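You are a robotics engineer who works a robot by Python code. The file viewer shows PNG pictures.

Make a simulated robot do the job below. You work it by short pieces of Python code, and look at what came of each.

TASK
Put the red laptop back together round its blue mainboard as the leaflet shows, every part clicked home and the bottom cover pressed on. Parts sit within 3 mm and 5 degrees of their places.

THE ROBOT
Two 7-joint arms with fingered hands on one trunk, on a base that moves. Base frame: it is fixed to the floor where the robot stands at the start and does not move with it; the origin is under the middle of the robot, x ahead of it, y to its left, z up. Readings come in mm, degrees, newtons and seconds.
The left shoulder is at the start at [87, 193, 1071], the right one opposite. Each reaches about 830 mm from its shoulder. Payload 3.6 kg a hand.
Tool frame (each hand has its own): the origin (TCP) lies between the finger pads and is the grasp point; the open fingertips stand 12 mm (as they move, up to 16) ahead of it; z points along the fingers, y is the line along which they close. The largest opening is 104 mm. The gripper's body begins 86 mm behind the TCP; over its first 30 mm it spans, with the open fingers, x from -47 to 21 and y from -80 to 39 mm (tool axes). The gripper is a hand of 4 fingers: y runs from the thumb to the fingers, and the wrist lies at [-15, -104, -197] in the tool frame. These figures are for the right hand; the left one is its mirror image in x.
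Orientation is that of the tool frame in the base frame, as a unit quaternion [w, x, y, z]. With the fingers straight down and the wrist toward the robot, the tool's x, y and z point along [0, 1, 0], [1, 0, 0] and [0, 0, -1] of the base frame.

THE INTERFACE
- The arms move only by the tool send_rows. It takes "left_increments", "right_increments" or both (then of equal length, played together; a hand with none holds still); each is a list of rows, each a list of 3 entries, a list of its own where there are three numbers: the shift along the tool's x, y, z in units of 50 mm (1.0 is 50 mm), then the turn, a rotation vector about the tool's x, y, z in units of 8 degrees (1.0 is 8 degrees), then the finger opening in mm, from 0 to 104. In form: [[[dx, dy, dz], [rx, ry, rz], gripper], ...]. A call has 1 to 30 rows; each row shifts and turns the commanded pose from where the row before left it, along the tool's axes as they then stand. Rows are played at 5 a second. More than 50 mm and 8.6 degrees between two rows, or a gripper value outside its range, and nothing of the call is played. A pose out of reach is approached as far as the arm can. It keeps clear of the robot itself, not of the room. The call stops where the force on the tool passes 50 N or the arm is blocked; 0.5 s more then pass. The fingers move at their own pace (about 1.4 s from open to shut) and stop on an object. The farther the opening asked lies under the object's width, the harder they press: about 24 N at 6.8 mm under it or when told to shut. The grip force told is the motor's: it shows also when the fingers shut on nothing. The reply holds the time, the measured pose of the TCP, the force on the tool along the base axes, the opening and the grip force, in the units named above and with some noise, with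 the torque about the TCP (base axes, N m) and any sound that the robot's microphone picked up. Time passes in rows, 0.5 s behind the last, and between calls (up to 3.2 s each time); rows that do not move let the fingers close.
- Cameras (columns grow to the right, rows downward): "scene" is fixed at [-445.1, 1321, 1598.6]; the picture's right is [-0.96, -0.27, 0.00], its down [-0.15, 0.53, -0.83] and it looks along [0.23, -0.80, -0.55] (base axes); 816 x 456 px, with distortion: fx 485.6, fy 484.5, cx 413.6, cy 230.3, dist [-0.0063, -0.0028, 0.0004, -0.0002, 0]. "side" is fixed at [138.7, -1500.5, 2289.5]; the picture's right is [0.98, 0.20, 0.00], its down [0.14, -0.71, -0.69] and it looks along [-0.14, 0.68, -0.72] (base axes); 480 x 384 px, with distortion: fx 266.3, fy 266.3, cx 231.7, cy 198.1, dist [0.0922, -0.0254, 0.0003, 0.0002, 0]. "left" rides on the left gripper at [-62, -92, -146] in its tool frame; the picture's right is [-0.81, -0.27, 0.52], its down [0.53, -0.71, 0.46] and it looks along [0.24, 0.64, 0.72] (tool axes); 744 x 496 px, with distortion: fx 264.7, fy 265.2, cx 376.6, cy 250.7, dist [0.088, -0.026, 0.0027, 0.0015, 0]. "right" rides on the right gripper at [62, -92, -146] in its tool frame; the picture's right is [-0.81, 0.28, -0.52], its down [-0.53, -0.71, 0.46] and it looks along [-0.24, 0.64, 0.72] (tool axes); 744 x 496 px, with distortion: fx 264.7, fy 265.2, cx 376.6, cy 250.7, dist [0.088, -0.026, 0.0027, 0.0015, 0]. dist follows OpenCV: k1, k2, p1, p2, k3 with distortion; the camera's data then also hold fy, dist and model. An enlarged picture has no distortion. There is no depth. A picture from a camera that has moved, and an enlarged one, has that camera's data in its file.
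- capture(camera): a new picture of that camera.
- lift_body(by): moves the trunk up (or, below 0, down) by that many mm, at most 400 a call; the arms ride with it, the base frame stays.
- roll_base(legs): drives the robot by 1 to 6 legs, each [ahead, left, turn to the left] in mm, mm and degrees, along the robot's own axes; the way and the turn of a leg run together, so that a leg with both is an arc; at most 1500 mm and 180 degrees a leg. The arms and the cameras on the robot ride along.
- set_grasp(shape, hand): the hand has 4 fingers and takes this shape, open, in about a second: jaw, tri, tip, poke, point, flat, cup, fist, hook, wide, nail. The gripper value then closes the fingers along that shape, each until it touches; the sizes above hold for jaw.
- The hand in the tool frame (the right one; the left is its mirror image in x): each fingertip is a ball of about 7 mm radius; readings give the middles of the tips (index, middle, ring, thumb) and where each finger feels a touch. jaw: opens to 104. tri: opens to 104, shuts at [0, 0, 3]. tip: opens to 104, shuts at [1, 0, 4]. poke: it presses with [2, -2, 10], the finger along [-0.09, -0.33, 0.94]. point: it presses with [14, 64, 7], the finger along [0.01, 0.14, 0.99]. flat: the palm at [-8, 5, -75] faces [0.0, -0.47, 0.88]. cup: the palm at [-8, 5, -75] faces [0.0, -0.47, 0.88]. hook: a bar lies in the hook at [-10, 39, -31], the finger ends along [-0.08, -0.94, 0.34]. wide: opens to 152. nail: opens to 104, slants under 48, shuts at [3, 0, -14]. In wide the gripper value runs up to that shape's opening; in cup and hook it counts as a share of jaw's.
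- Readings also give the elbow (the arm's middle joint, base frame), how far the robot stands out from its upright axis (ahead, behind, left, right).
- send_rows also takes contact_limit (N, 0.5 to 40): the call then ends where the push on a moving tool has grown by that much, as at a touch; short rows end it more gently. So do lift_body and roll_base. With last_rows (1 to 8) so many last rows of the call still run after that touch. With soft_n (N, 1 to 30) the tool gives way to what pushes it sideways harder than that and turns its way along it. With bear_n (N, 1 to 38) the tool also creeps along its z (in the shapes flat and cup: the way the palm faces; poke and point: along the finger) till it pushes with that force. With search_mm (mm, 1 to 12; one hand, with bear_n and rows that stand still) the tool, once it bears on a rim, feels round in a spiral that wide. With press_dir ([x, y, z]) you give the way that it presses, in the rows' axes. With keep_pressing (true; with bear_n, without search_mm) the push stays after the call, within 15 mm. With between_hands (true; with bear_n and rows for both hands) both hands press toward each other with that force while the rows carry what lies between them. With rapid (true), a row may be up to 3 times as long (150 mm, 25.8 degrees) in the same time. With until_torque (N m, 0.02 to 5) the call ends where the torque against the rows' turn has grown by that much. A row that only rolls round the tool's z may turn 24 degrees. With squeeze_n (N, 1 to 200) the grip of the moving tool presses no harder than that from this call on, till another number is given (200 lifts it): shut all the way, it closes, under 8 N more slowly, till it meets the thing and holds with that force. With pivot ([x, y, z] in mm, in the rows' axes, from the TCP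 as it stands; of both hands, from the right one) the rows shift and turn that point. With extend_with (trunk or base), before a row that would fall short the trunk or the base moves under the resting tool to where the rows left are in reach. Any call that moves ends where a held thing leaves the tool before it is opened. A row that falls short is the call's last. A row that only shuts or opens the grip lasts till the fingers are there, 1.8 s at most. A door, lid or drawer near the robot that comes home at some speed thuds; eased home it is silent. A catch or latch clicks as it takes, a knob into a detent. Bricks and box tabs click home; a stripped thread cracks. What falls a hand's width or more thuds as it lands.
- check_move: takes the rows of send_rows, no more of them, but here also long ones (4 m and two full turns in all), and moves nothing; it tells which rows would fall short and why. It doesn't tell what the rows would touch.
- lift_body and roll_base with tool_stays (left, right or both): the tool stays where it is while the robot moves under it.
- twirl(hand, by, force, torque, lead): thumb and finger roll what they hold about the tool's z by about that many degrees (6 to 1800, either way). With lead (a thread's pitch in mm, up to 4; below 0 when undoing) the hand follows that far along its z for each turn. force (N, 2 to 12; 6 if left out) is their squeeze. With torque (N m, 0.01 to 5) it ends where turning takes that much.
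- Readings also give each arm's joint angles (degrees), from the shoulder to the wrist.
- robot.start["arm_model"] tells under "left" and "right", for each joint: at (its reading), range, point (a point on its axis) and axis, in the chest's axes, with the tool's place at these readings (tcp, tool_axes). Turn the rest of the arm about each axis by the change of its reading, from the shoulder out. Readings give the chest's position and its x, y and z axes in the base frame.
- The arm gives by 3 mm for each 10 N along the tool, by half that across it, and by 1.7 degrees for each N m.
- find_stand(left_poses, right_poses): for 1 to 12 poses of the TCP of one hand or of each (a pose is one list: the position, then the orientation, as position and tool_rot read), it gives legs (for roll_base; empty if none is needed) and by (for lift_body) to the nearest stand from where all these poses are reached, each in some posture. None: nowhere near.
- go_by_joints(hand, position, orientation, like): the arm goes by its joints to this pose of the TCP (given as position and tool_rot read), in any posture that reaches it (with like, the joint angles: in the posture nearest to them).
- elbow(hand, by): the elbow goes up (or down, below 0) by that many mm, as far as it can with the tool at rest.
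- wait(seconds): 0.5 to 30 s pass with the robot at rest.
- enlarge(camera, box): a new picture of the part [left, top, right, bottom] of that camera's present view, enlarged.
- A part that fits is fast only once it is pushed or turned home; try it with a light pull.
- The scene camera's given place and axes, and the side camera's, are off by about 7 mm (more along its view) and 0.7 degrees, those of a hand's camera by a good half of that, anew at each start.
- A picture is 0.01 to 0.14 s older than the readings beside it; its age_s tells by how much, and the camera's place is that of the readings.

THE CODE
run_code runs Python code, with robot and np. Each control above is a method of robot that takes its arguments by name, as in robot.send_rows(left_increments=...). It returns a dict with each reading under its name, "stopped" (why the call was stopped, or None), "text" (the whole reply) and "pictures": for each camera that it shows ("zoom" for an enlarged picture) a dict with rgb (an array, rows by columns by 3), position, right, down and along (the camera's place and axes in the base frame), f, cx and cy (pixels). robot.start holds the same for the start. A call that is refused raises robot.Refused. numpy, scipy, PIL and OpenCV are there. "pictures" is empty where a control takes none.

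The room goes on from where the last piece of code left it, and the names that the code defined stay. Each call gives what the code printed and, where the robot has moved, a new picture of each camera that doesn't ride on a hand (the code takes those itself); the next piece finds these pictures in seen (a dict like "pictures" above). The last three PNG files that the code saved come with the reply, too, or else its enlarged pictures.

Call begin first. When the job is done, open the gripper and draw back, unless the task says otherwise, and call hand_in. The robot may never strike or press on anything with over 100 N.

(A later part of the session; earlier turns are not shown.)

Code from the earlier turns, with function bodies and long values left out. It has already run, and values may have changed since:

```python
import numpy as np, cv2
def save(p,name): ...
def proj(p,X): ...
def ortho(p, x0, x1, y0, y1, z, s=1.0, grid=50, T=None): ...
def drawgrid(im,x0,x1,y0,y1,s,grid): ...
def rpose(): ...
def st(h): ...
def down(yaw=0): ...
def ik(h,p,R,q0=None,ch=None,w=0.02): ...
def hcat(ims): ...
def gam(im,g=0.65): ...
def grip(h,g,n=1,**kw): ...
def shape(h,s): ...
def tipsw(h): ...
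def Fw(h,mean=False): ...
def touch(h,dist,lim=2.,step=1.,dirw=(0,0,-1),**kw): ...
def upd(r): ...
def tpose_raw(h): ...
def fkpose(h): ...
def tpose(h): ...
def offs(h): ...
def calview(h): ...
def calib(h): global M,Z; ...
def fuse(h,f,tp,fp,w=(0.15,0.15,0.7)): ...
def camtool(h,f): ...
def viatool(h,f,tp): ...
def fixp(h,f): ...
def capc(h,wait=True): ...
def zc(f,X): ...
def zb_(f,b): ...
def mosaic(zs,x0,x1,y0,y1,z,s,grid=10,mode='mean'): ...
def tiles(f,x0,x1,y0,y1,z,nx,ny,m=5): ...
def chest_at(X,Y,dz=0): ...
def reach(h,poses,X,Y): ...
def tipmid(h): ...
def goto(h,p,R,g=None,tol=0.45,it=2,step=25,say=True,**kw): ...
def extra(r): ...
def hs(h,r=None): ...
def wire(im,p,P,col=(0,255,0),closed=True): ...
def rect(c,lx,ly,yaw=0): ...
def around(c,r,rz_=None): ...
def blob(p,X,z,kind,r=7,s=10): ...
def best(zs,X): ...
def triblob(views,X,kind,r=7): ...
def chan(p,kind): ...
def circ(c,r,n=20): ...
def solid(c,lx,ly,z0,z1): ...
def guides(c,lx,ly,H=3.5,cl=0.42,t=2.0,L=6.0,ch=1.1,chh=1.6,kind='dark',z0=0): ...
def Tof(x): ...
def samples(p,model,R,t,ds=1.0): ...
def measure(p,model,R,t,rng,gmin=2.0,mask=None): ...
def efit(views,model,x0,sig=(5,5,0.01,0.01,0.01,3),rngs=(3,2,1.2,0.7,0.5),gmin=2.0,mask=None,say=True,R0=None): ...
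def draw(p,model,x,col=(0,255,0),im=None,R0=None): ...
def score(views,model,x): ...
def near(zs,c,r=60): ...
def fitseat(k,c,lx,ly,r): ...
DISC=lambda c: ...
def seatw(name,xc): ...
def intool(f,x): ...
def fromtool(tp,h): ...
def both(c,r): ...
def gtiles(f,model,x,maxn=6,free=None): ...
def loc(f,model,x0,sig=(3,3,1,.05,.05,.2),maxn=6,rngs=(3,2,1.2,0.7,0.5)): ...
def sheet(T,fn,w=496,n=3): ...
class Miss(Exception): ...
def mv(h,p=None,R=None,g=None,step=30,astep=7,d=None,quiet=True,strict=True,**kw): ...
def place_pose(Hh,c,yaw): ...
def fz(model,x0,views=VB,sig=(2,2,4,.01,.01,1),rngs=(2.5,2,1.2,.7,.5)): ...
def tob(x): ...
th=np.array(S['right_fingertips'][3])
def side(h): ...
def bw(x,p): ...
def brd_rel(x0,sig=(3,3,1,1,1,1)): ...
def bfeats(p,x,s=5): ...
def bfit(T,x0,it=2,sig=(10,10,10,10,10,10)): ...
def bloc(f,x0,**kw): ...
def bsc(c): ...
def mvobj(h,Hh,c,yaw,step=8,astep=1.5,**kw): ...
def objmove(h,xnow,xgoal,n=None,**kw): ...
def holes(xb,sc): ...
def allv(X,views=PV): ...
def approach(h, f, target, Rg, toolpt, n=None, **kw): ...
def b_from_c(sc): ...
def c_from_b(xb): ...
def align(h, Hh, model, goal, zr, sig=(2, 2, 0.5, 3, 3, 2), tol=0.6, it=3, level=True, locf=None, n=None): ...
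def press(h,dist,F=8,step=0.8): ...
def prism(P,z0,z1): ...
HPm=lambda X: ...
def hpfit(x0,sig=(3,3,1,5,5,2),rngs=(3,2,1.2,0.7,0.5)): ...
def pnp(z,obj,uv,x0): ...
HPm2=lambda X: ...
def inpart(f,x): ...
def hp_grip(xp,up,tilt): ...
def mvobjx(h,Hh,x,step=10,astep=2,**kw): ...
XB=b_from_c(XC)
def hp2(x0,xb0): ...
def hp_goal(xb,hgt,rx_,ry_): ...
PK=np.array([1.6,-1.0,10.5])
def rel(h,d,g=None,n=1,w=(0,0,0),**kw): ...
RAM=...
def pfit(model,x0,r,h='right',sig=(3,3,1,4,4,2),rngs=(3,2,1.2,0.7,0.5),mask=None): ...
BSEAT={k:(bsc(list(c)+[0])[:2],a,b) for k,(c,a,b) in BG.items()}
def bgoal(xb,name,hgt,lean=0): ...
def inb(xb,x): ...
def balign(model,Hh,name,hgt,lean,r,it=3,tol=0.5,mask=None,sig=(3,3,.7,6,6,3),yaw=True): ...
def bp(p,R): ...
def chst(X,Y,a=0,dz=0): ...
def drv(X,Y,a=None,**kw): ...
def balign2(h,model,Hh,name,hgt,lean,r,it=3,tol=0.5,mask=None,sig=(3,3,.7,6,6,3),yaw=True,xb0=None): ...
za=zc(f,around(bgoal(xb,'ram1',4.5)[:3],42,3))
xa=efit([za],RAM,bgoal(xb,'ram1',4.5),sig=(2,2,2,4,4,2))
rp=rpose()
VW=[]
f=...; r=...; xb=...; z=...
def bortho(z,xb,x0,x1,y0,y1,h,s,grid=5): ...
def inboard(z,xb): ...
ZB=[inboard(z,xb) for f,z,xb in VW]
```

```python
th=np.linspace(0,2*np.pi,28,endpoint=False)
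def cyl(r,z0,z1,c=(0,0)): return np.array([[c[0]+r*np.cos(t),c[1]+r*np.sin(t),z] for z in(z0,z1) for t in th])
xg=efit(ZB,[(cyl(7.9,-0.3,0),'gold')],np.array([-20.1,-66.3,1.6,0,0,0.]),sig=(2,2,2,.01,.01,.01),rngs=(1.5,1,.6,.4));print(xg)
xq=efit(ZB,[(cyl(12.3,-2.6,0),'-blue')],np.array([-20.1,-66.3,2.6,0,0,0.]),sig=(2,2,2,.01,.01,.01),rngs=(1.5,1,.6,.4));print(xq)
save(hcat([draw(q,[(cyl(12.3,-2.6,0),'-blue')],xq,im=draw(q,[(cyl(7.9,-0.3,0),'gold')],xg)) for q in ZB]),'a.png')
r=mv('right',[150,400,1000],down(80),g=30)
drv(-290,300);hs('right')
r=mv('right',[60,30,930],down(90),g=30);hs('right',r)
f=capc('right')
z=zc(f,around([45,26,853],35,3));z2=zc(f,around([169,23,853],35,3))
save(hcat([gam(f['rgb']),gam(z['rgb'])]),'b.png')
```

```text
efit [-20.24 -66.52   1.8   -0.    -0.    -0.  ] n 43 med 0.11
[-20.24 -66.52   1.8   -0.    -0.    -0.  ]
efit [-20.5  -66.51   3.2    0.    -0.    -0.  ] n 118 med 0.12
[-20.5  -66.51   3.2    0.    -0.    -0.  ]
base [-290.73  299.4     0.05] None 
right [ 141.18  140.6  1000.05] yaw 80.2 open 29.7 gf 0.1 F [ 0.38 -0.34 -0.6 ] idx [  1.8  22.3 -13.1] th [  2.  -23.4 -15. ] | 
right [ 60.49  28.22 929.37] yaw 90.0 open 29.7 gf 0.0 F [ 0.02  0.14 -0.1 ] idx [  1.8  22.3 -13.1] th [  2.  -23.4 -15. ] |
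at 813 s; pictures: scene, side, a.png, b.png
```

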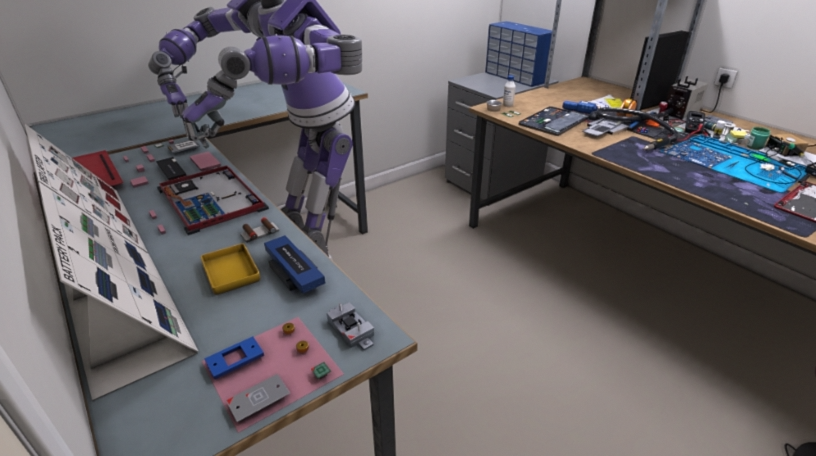

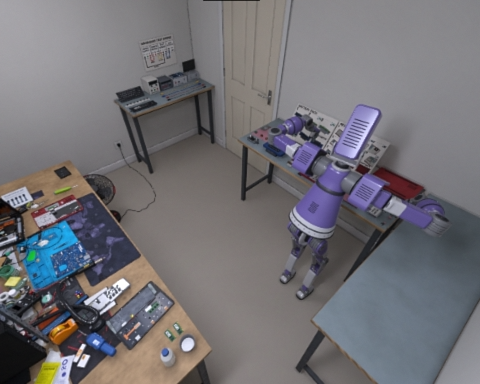

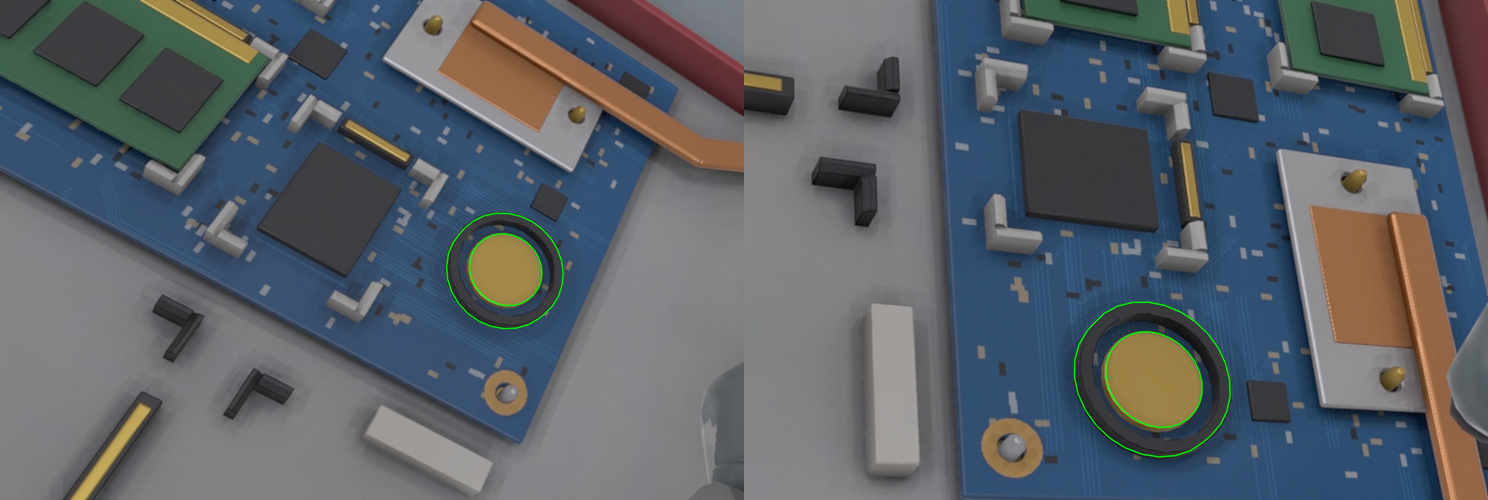

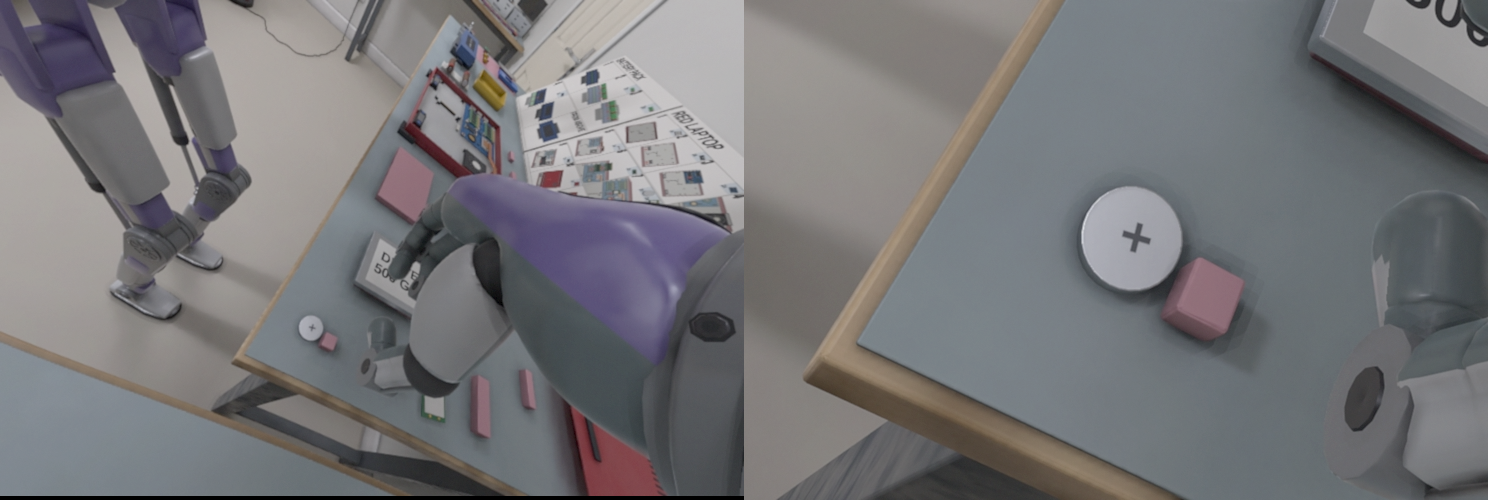

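```python
BSEAT['coin']=(np.array([-20.3,-66.5]),20,20);BSEAT['wifi']=(np.array([-27.25,-30.25]),30,26)
COIN=[(cyl(10,-3.2,0),'bright')]
f0,z0=f,z
save(mosaic([z,f],-10,110,-20,100,853.5,7,10,'first'),'b.png')
r=mv('right',[44,26,890],down(90),g=30,step=15);hs('right',r)
f=capc('right');z=zc(f,around([45,26,853],30,3))
save(hcat([mosaic([q],15,75,-5,55,853.9,10,5) for q in(z0,z)]),'c.png')
save(hcat([gam(f['rgb']),gam(z['rgb'])]),'a.png')
```

```text
right [ 43.81  26.57 889.27] yaw 90.1 open 29.7 gf 0.0 F [ 0.34 -0.12 -1.5 ] idx [  1.8  22.3 -13.1] th [  2.  -23.4 -15. ] |
at 814 s; pictures: scene, side, b.png, c.png, a.png
```

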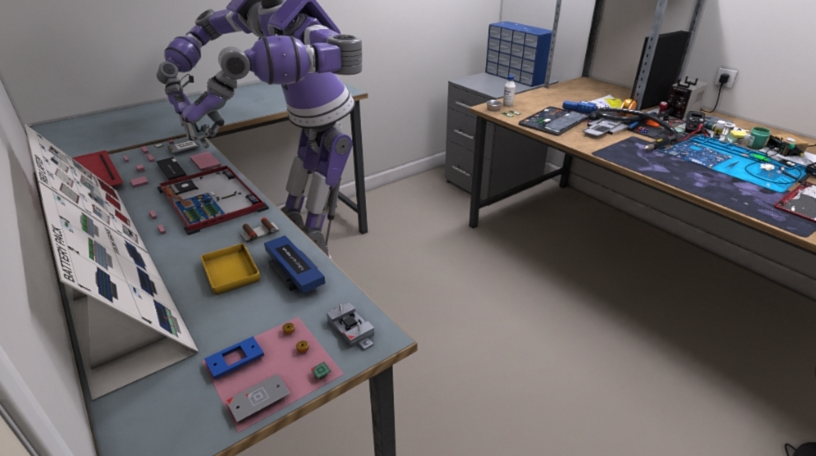

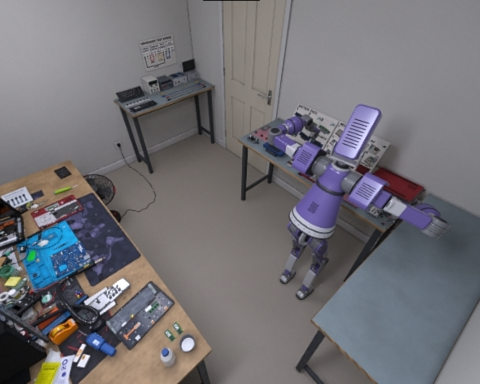

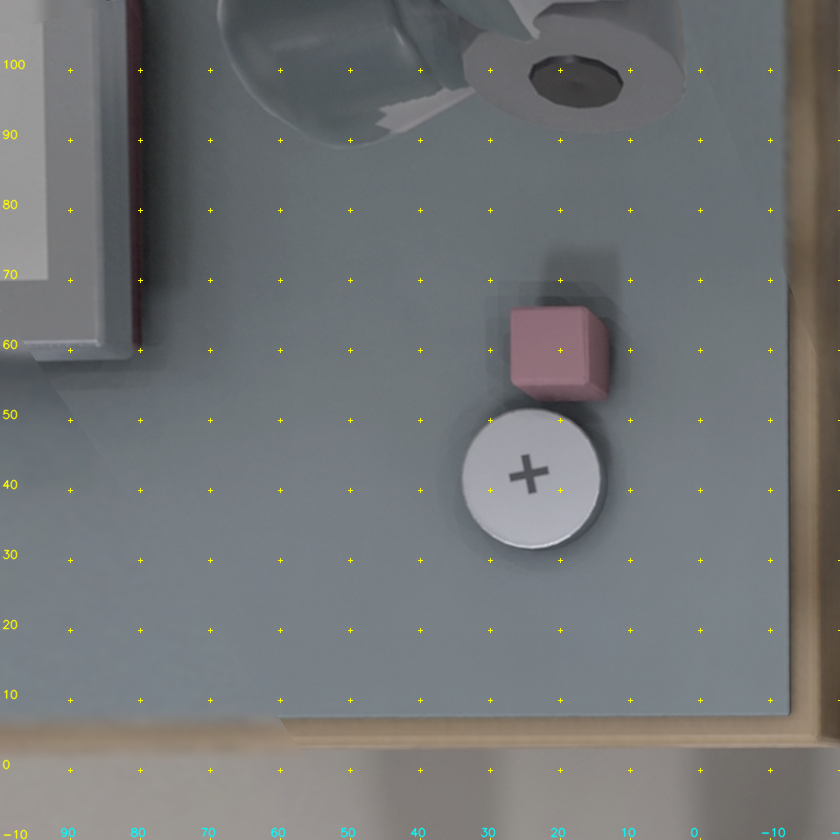

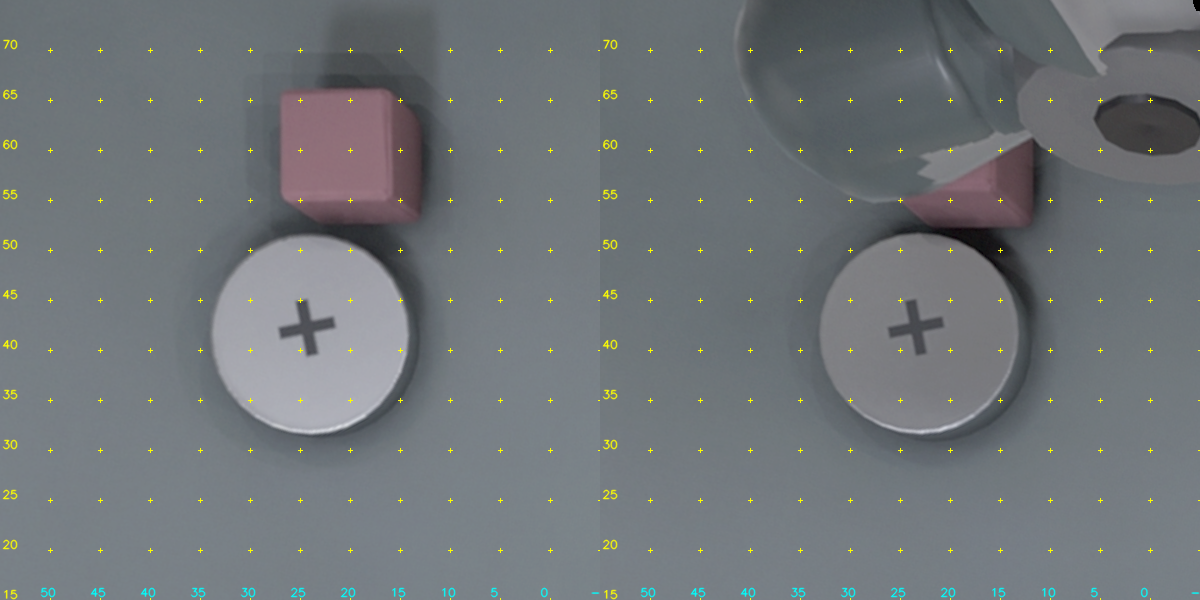

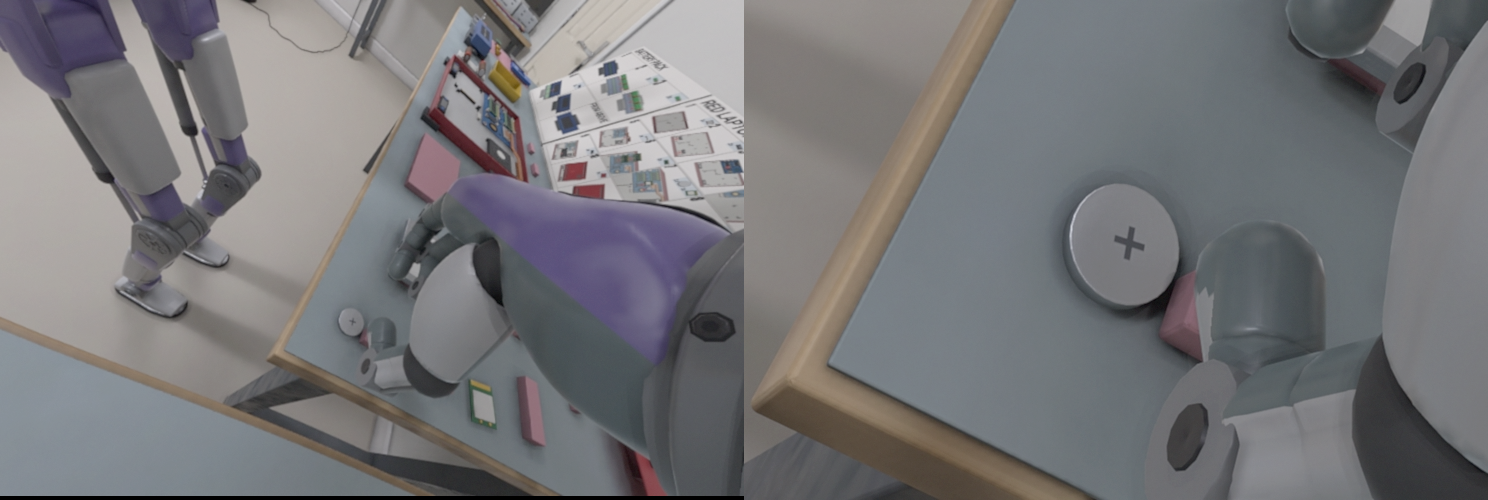

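```python
def coinfit(z,c0,h,R=10,rng=3,s=10):
    im=ortho(z,c0[0]-15,c0[0]+15,c0[1]-15,c0[1]+15,h,s,0).astype(np.float32);g=cv2.GaussianBlur(im.mean(-1),(0,0),1.2)
    gy,gx=np.gradient(g);a=np.linspace(0,2*np.pi,120,endpoint=False);best_=(-1,)
    for du in np.arange(-rng*s,rng*s+1,1.):
        for dv in np.arange(-rng*s,rng*s+1,1.):
            u=15*s-.5+du+R*s*np.cos(a);v=15*s-.5+dv+R*s*np.sin(a);ui=np.round(u).astype(int);vi=np.round(v).astype(int)
            sc=np.minimum(np.abs(gx[vi,ui]*np.cos(a)+gy[vi,ui]*np.sin(a)),3).sum()
            if sc>best_[0]: best_=(sc,du,dv)
    _,du,dv=best_;o=gam(im.astype(np.uint8)).copy();cv2.circle(o,(int(15*s+du),int(15*s+dv)),int(R*s),(0,255,0),1)
    return np.array([c0[0]-dv/s,c0[1]-du/s,h]),cv2.resize(o,None,fx=1.6,fy=1.6)
cc,o=coinfit(z,[42,23],853.9);print(cc)
r=approach('right',f,[cc[0],cc[1],850.7+5],down(86),[2.2,-0.5,-7],contact_limit=2);hs('right',r)
f=capc('right');z=zc(f,around(cc,30,3));cc,o=coinfit(z,cc,853.9);p,R=f['tp'];print(cc,R.T@(cc-p))
save(hcat([gam(z['rgb']),o]),'a.png')
```

```text
[ 41.8  23.1 853.9]
right [ 43.46  23.81 849.3 ] yaw 86.0 open 29.7 gf 0.0 F [ 0.24  0.18 -0.1 ] idx [  1.8  22.3 -13.1] th [  2.  -23.4 -15. ] |  
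[ 41.2  23.6 853.9] [ 2.31 -0.25 -4.44]
at 817 s; pictures: scene, side, a.png
```

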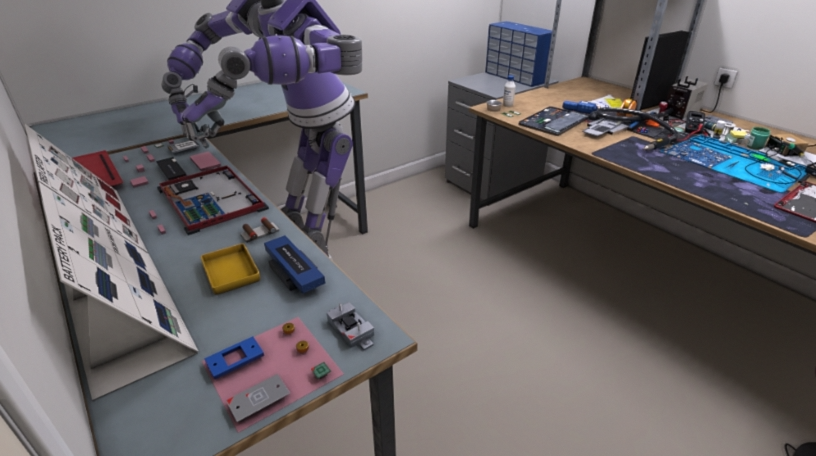

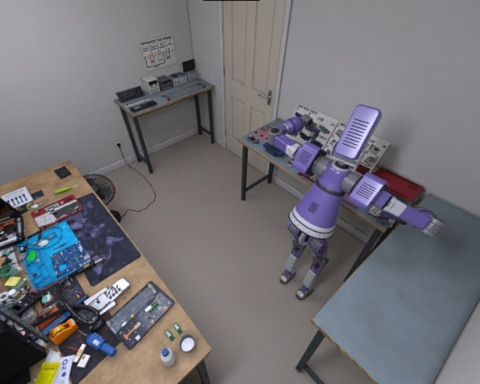

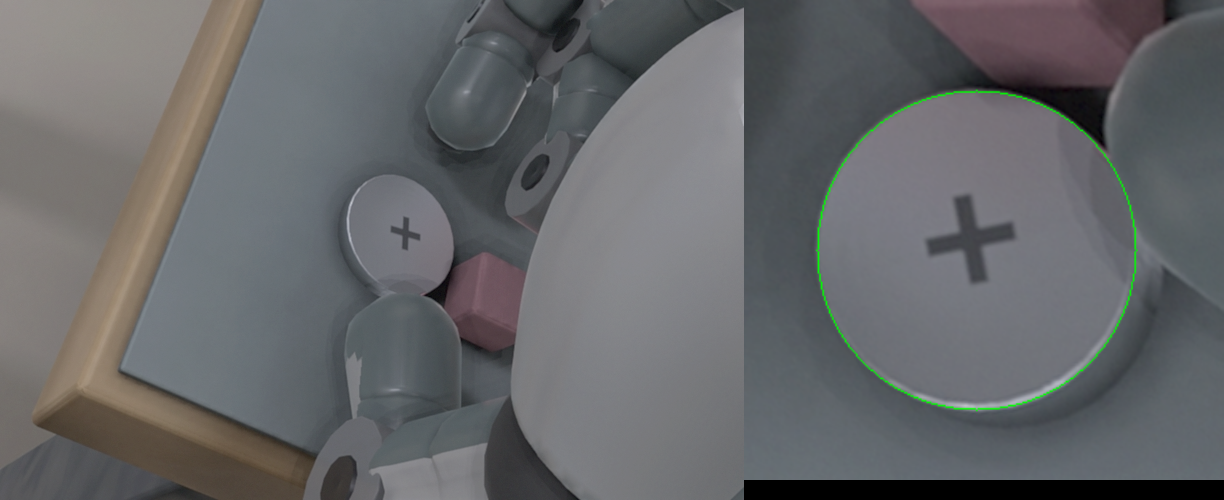

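```python
r=touch('right',9,2.5,0.8)
r=grip('right',30,n=3,bear_n=3);hs('right',r)
f=capc('right');z=zc(f,around(cc,30,3));cc,o=coinfit(z,cc,853.9);p,R=f['tp'];print(cc,R.T@(cc-p))
r=grip('right',0,n=6,bear_n=3,squeeze_n=5);hs('right',r)
f=capc('right');z=zc(f,around(cc,30,3));cc,o=coinfit(z,cc,853.9);p,R=f['tp'];print(cc,R.T@(cc-p))
save(hcat([gam(z['rgb']),o]),'a.png')
```

```text
touch [ 43.02  23.04 843.06] F [ 0.04 -0.22  0.  ] M [-0.01 -0.01  0.01] open 30.8 | stopped in row 12 (right hand): the force on the tool changed by as much as was asked; the commanded pose now lies on the row's line, as far along as the tool got | right_touch: [[6.1, 19.6, -7.0], -, -, -]
right [ 43.04  24.4  843.33] yaw 86.0 open 29.9 gf 0.0 F [-0.13 -0.03  2.38] idx [  2.3  22.2 -14.4] th [  2.  -23.4 -15. ] |  left_mean force: [-0.18, -0.07, 0.35] | right_mean force: [-0.05, -0.12, 2.38] | right_touch: [[5.8, 17.8, -7.0], -, -, -]
[ 41.2  23.6 853.9] [  2.14  -0.54 -10.52]
right [ 43.81  22.87 843.49] yaw 85.9 open 13.8 gf 4.8 F [0.28 0.08 3.35] idx [  3.   13.4 -13.8] th [  4.  -15.7 -15.2] |  left_mean force: [0.03, 0.0, -0.04] | right_mean force: [0.11, 0.27, 3.35] | right_touch: [[2.6, 10.3, -7.5], -, -, [-0.6, -11.0, -7.9]]
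[ 41.   21.3 853.9] [  2.21  -1.88 -10.52]
at 823 s; pictures: scene, side, a.png
```

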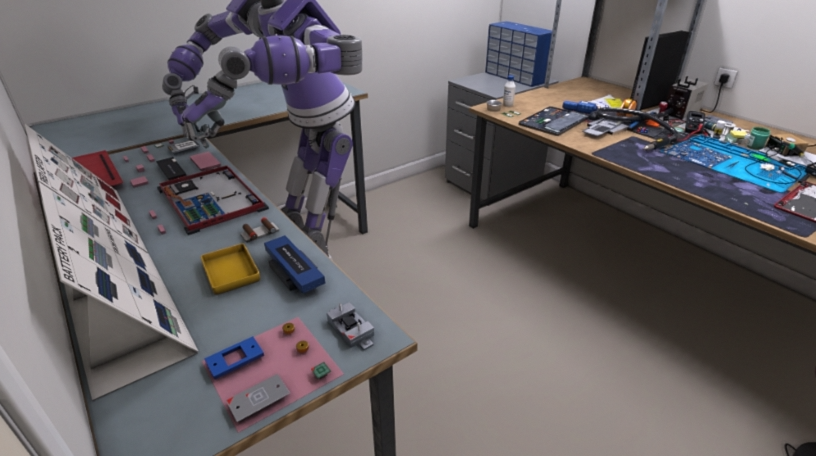

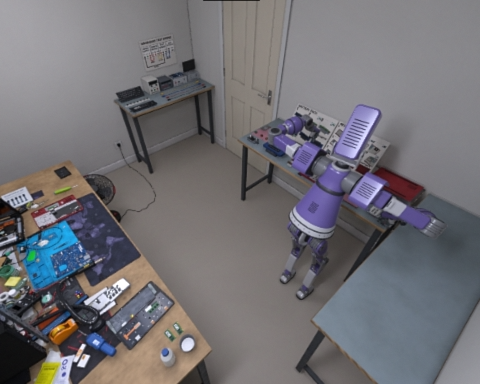

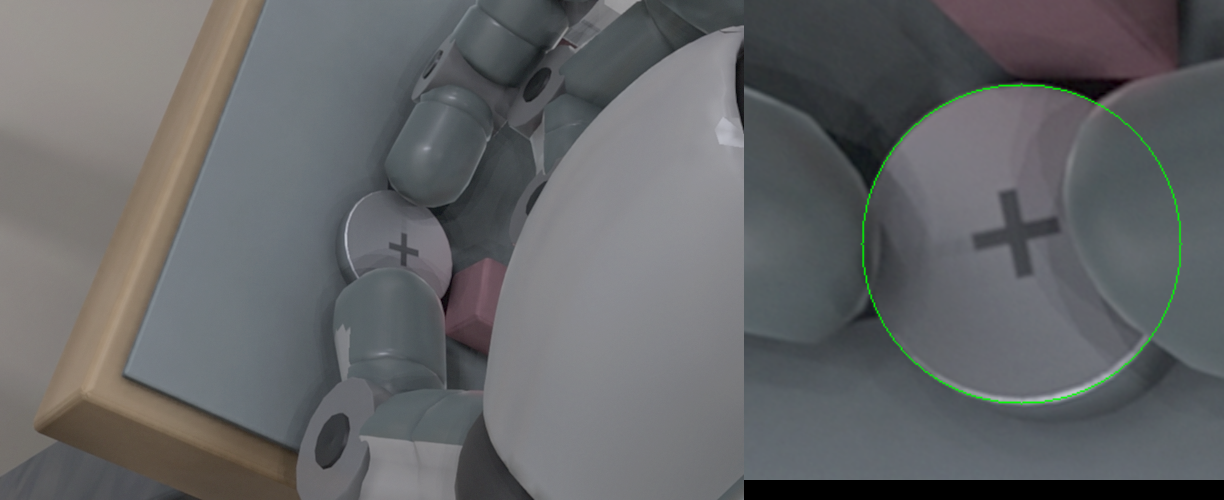

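```python
HC=(np.array([2.2,-1.9,-10.3]),tpose('right')[1].T)
r=rel('right',[0,0,20],n=4);hs('right',r)
f=capc('right');x=fromtool(f['tp'],HC);z=zc(f,around(x[:3],22,3));cc,o=coinfit(z,x[:2],x[2]);p,R=f['tp'];print(cc,R.T@(cc-p))
save(hcat([gam(z['rgb']),o]),'a.png')
```

```text
right [ 43.01  22.67 862.2 ] yaw 86.0 open 13.4 gf 4.9 F [0.75 0.83 0.1 ] idx [  3.   13.7 -13.5] th [  4.  -15.7 -15.2] |  right_touch: [[1.7, 9.2, -7.9], -, -, [0.4, -9.9, -7.1]]
[ 40.81  21.4  872.47] [  2.3   -1.91 -10.3 ]
at 825 s; pictures: scene, side, a.png
```

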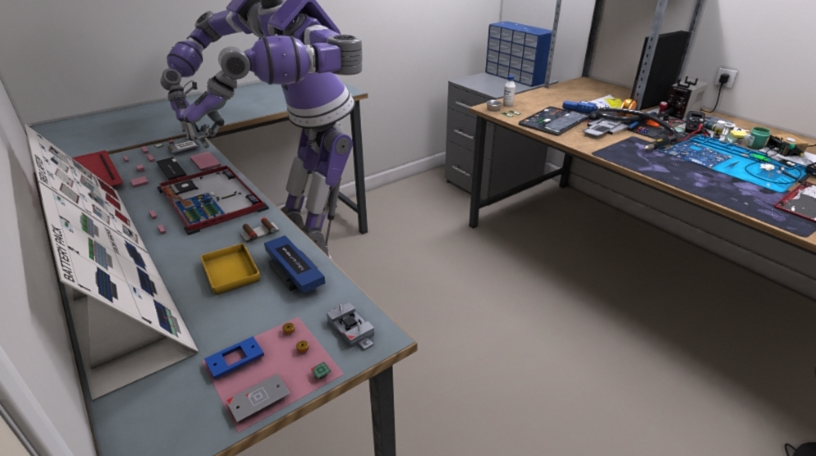

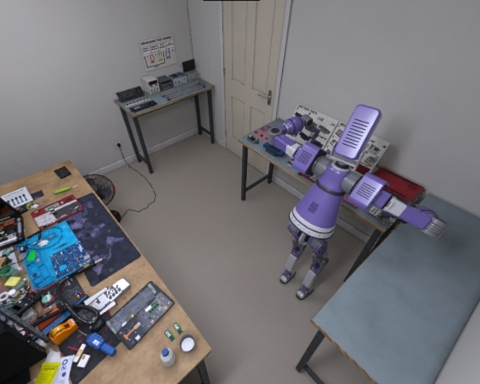

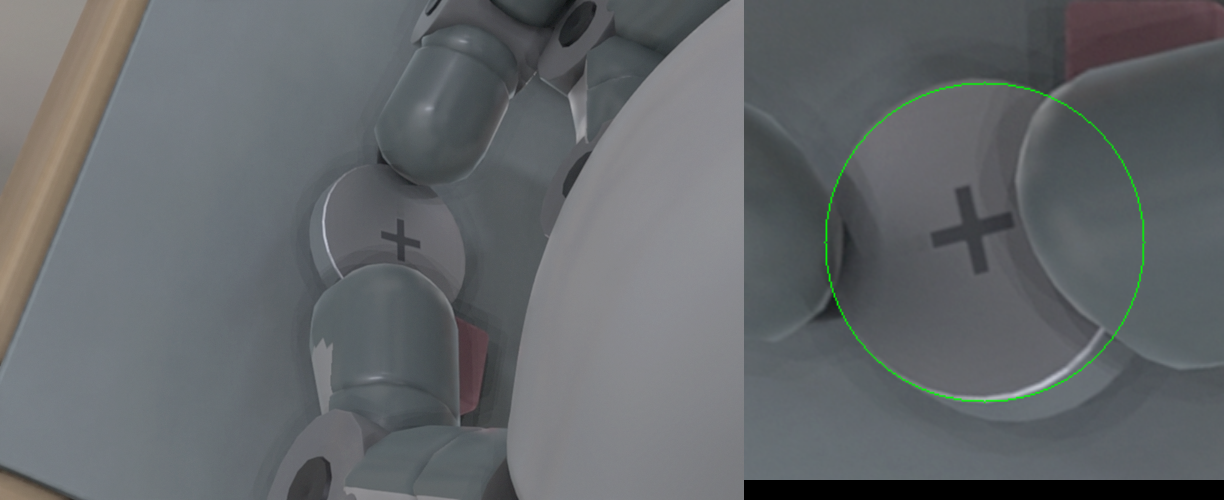

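```python
print([(Y,[round(float(v),1) for v in ik('right',np.array([176,550,858.]),down(100),ch=chst(-270,Y,0,0))[1:]]) for Y in(500,560,620,700)])
r=rel('right',[10,10,40],n=5)
r=mv('right',[160,290,902],down(100),step=15,astep=3);hs('right',r)
drv(-272,560);hs('right')
f=capc('right');xb,T=bloc(f,XB)
x=fromtool(f['tp'],HC);z=zc(f,around(x[:3],22,3));cc,o=coinfit(z,x[:2],x[2]);p,R=f['tp'];print(cc,R.T@(cc-p))
save(hcat([gam(f['rgb']),gam(z['rgb'])]),'a.png')
```

```text
[(500, [0.0, 41.9]), (560, [0.0, 50.7]), (620, [0.0, 57.2]), (700, [0.0, 52.5])]
right [162.34 290.17 901.59] yaw 99.4 open 13.0 gf 5.1 F [ 0.22 -0.46 -0.1 ] idx [  2.5  12.9 -12.7] th [  3.3 -16.1 -14.6] |  right_touch: [[0.2, 8.3, -8.0], -, -, [0.1, -10.7, -6.9]]
base [-268.8   559.17    0.15] None right_touch: [[0.3, 8.0, -7.7], -, -, [-0.2, -11.3, -7.4]]
right [179.25 550.27 902.73] yaw 99.9 open 13.0 gf 5.2 F [-0.14  0.02  0.1 ] idx [  2.5  12.9 -12.7] th [  3.3 -16.1 -14.6] | 
bfit [197.21 618.13 861.65  -0.08  -0.05   0.05] 328 med 0.030
[177.32 549.02 912.26] [  2.21  -2.51 -10.3 ]
at 834 s; pictures: scene, side, a.png
```

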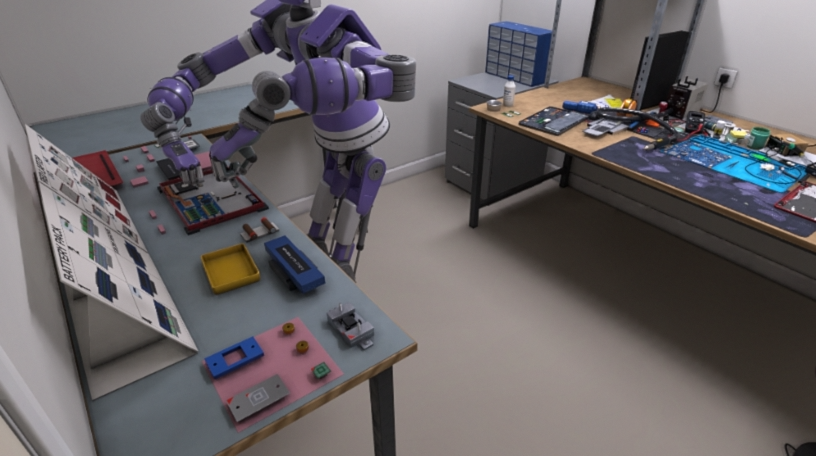

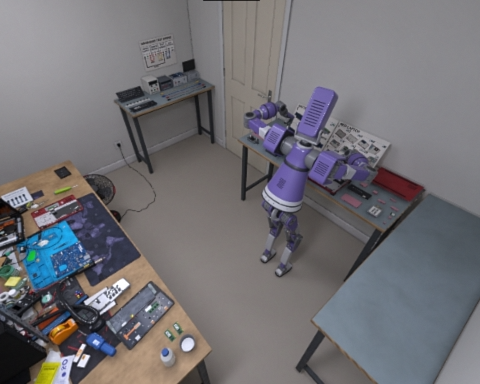

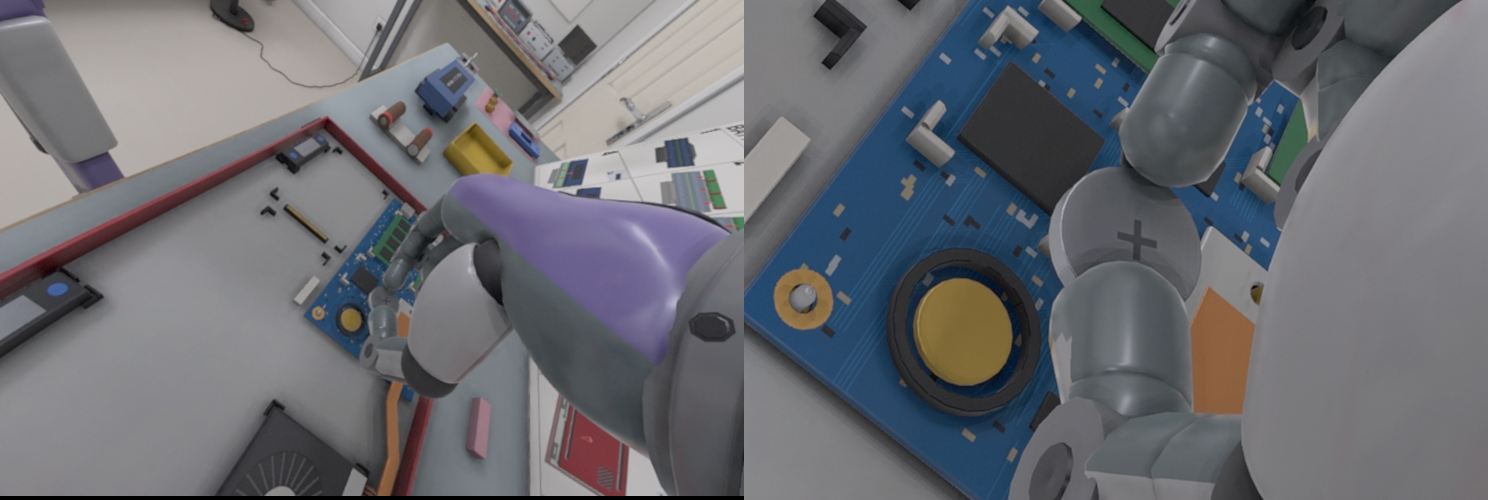

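```python
def coinmeas(xb):
    global HC
    f=capc('right');x=fromtool(f['tp'],HC);z=zc(f,around(x[:3],22,3));cc,o=coinfit(z,x[:2],x[2],rng=2);p,R=f['tp'];HC=(R.T@(cc-p),HC[1])
    xb,T=bloc(f,xb);Rb,tb=Tof(xb);d=Rb.T@(cc-tb)-np.r_[BSEAT['coin'][0],0];print('  coin off',d,'H',HC[0],'F',Fw('right'));return f,z,o,xb,d
f,z,o,xb,d=coinmeas(xb)
r=rel('right',[-d[0],-d[1],14-d[2]],n=6,contact_limit=3)
for i in range(3):
    f,z,o,xb,d=coinmeas(xb)
    if np.linalg.norm(d[:2])<0.4 and abs(d[2]-9)<1: break
    r=rel('right',[-d[0],-d[1],9-d[2]],n=3,contact_limit=3)
save(hcat([gam(z['rgb']),o]),'a.png')
```

```text
bfit [197.13 618.19 861.57  -0.04  -0.12   0.04] 296 med 0.026
  coin off [ 0.5  -2.62 50.69] H [  2.21  -2.51 -10.3 ] F [ 0.34 -0.62 -0.4 ]
bfit [197.17 618.6  861.96   0.02  -0.04   0.05] 156 med 0.027
  coin off [-0.21  0.38 13.77] H [  2.21  -2.51 -10.3 ] F [-0.66 -0.12 -0.8 ]
bfit [196.7  618.7  861.95   0.02   0.02   0.03] 124 med 0.026
  coin off [0.8  0.64 9.38] H [  1.27  -2.37 -10.3 ] F [-0.56  0.58  0.3 ]
bfit [196.72 618.57 862.15  -0.08   0.14   0.04] 134 med 0.030
  coin off [-0.23 -0.23  8.16] H [  1.78  -2.38 -10.3 ] F [-0.34  0.62  0.7 ]
at 840 s; pictures: scene, side, a.png
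```

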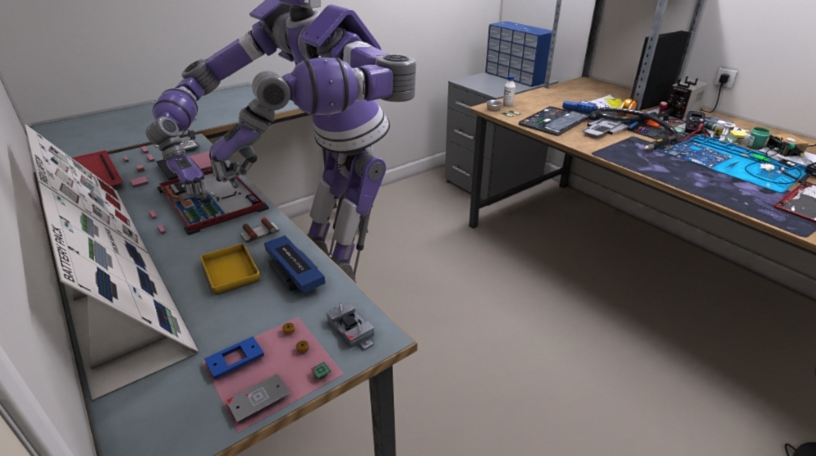

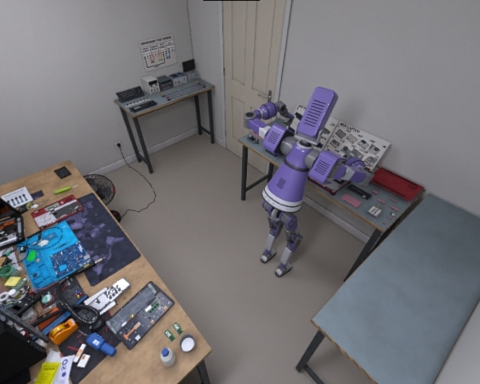

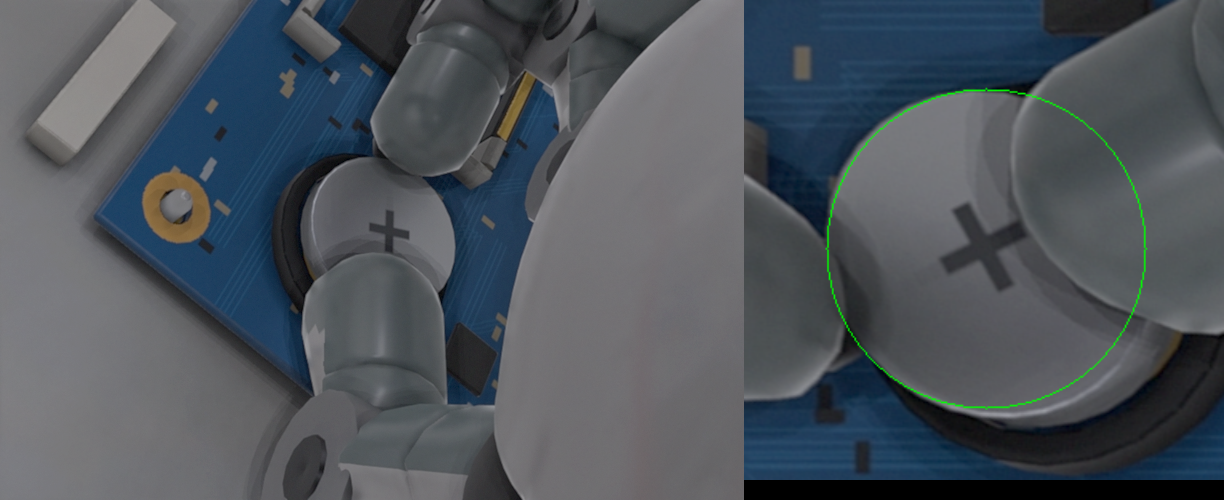

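```python
def plusfit(z,c0,h,s=10):
    im=ortho(z,c0[0]-4.5,c0[0]+4.5,c0[1]-4.5,c0[1]+4.5,h,s,0).astype(np.float32).mean(-1)
    m=im<0.62*np.percentile(im,70);n,lab,stt,cen=cv2.connectedComponentsWithStats(m.astype(np.uint8))
    k=1+np.argmin(np.linalg.norm(cen[1:]-45,axis=1)-np.minimum(stt[1:,4],500)*.05)
    return np.array([c0[0]+4.5-(cen[k,1]+.5)/s,c0[1]+4.5-(cen[k,0]+.5)/s,h]),stt[k,4]
HC=(np.array([2.21,-2.5,-10.3]),HC[1])
r=rel('right',[0.5,0.3,-0.5],n=2)
r=touch('right',4,1.5,0.5)
f=capc('right');x=fromtool(f['tp'],HC);xb,T=bloc(f,xb);print(inb(xb,x)[:3]-np.r_[BSEAT['coin'][0],0])
z=zc(f,around(x[:3],18,3));cc,o=coinfit(z,x[:2],x[2],rng=1);print(cc-x[:3],plusfit(z,x[:2],x[2])[0]-x[:3])
save(hcat([gam(z['rgb']),o]),'a.png')
```

```text
touch [178.76 554.52 859.23] F [0.31 1.24 1.  ] M [ 0.04 -0.05 -0.03] open 13.4 | stopped in row 3 (right hand): the force on the tool changed by as much as was asked; the commanded pose now lies on the row's line, as far along as the tool got | right_touch: [[0.2, 7.7, -7.4], -, -, [-0.3, -10.7, -7.1]]
bfit [196.47 618.28 862.49  -0.07  -0.7    0.04] 116 med 0.028
[-0.57 -0.48  7.33]
[0.4 0.2 0. ] [0.55 0.12 0.  ]
at 842 s; pictures: scene, side, a.png
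```

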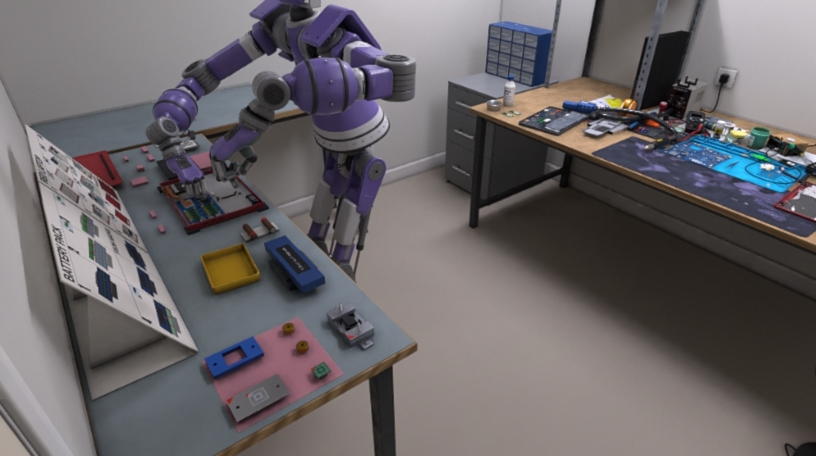

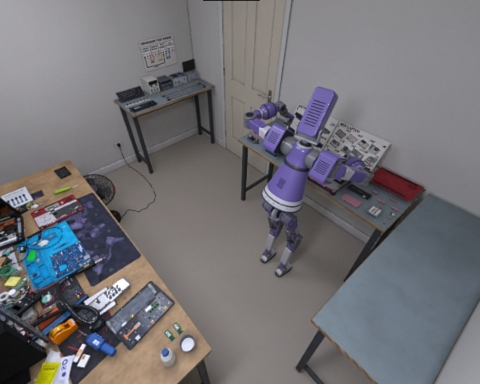

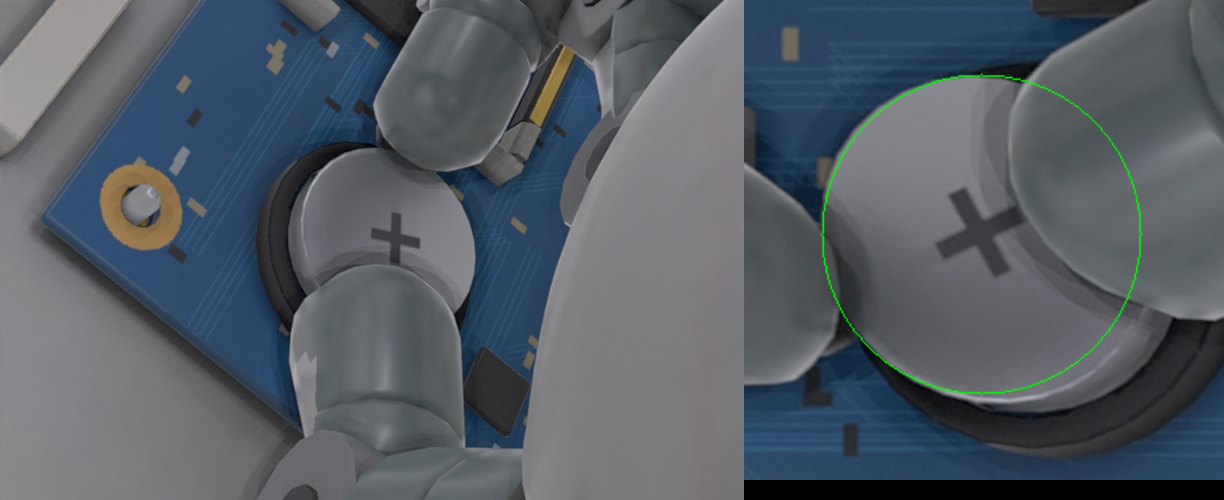

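```python
r=rel('right',[0.4,0.3,-0.4],n=2);hs('right',r)
r=grip('right',24,n=4);hs('right',r)
r=rel('right',[0,0,50],n=6);hs('right',r)
f=capc('right');xb,T=bloc(f,xb);c=bw(xb,np.r_[BSEAT['coin'][0],4.9])
z=zc(f,around(c,18,3));cc,o=coinfit(z,c[:2],c[2],rng=2.5);print(cc-c,plusfit(z,cc[:2],c[2])[0]-c)
save(hcat([gam(z['rgb']),o]),'a.png')
```

```text
right [178.92 553.85 858.78] yaw 99.9 open 13.3 gf 4.7 F [ 0.03 -0.86  0.9 ] idx [  3.1  12.3 -13.4] th [  2.7 -15.9 -13.9] |  right_touch: [[-0.4, 8.3, -7.1], -, -, [0.5, -10.8, -6.6]]
right [178.96 553.94 858.74] yaw 99.9 open 24.2 gf 0.1 F [0.14 0.21 0.3 ] idx [  1.7  19.1 -14.8] th [  2.9 -19.8 -14.9] |  left_mean force: [0.1, -0.06, -0.01] | right_mean force: [-0.08, 0.24, 0.3]
right [178.86 554.09 907.96] yaw 99.9 open 24.2 gf 0.1 F [-0.74 -0.68  0.4 ] idx [  1.7  19.1 -14.8] th [  2.9 -19.8 -14.9] |  
bfit [196.73 618.15 861.12   0.01  -0.07   0.04] 328 med 0.025
[1.6 1.4 0. ] [1.85 1.55 0.  ]
at 847 s; pictures: scene, side, a.png
```

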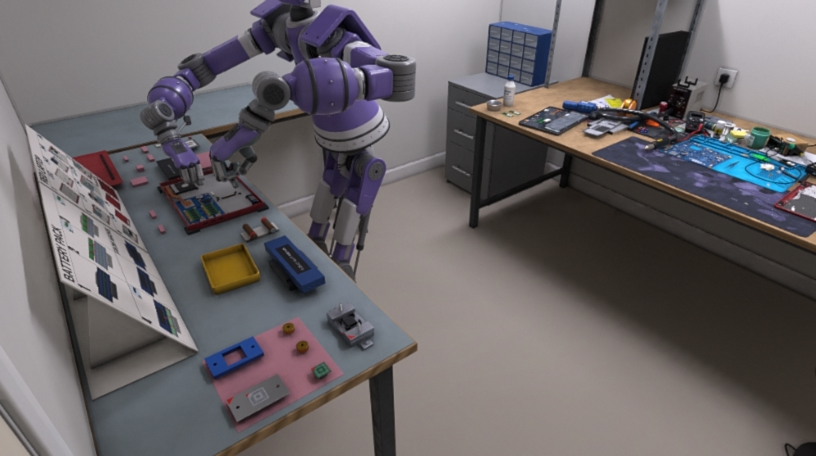

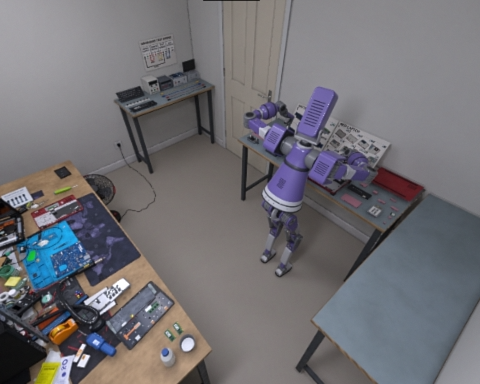

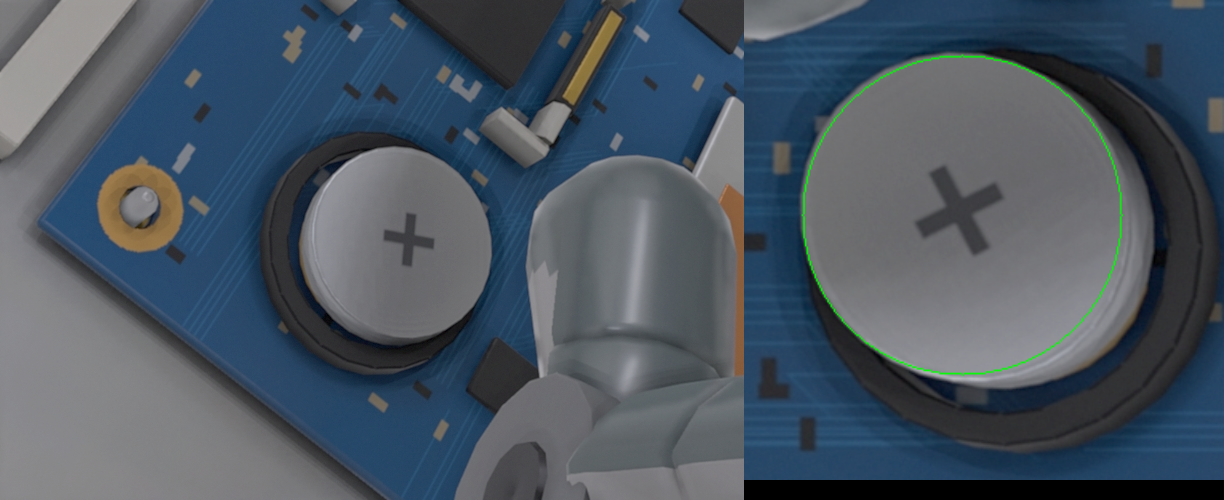

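```python
shape('right','poke')
f=capc('right');xb,T=bloc(f,xb);c=bw(xb,np.r_[BSEAT['coin'][0],4.9])
r=approach('right',f,c+[0.8,0.8,7],down(100),PK,contact_limit=3);hs('right',r)
r=touch('right',9,1.5,0.6)
r=grip('right',0,n=3,bear_n=2);hs('right',r)
r=rel('right',[-1.8,-1.7,0],n=4,bear_n=2);hs('right',r)
```

```text
bfit [196.72 618.07 861.26  -0.02  -0.01   0.04] 278 med 0.030
right [178.69 553.87 884.21] yaw 99.9 open 0.1 gf 0.0 F [0.22 0.54 0.4 ] idx [2.3 1.2 3.1] th [  5.4  -3.4 -41.2] |  
touch [178.87 554.52 879.2 ] F [ 0.48  0.36 -0.2 ] M [ 0.01  0.03 -0.02] open 0.1 | stopped in row 11 (right hand): the force on the tool changed by as much as was asked; the commanded pose now lies on the row's line, as far along as the tool got | right_touch: [[4.8, 4.2, 11.3], -, -, -]
right [178.44 554.48 878.09] yaw 100.0 open 0.1 gf 0.1 F [-0.46  0.26  2.3 ] idx [2.3 0.3 3.1] th [  5.4  -3.4 -41.2] |  left_mean force: [-0.16, 0.05, -0.11] | right_mean force: [-0.49, -0.21, 2.3] | right_touch: [[4.9, 3.1, 10.8], -, -, -]
right [177.87 552.38 878.88] yaw 99.9 open 0.1 gf 0.1 F [-0.36  0.48  2.6 ] idx [1.2 1.7 4. ] th [  5.4  -3.4 -41.2] |  right_touch: [[5.6, 5.4, 10.8], -, -, -]
at 859 s; pictures: scene, side, 1910_zoom.png, 1911_zoom.png, 1912_zoom.png
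```

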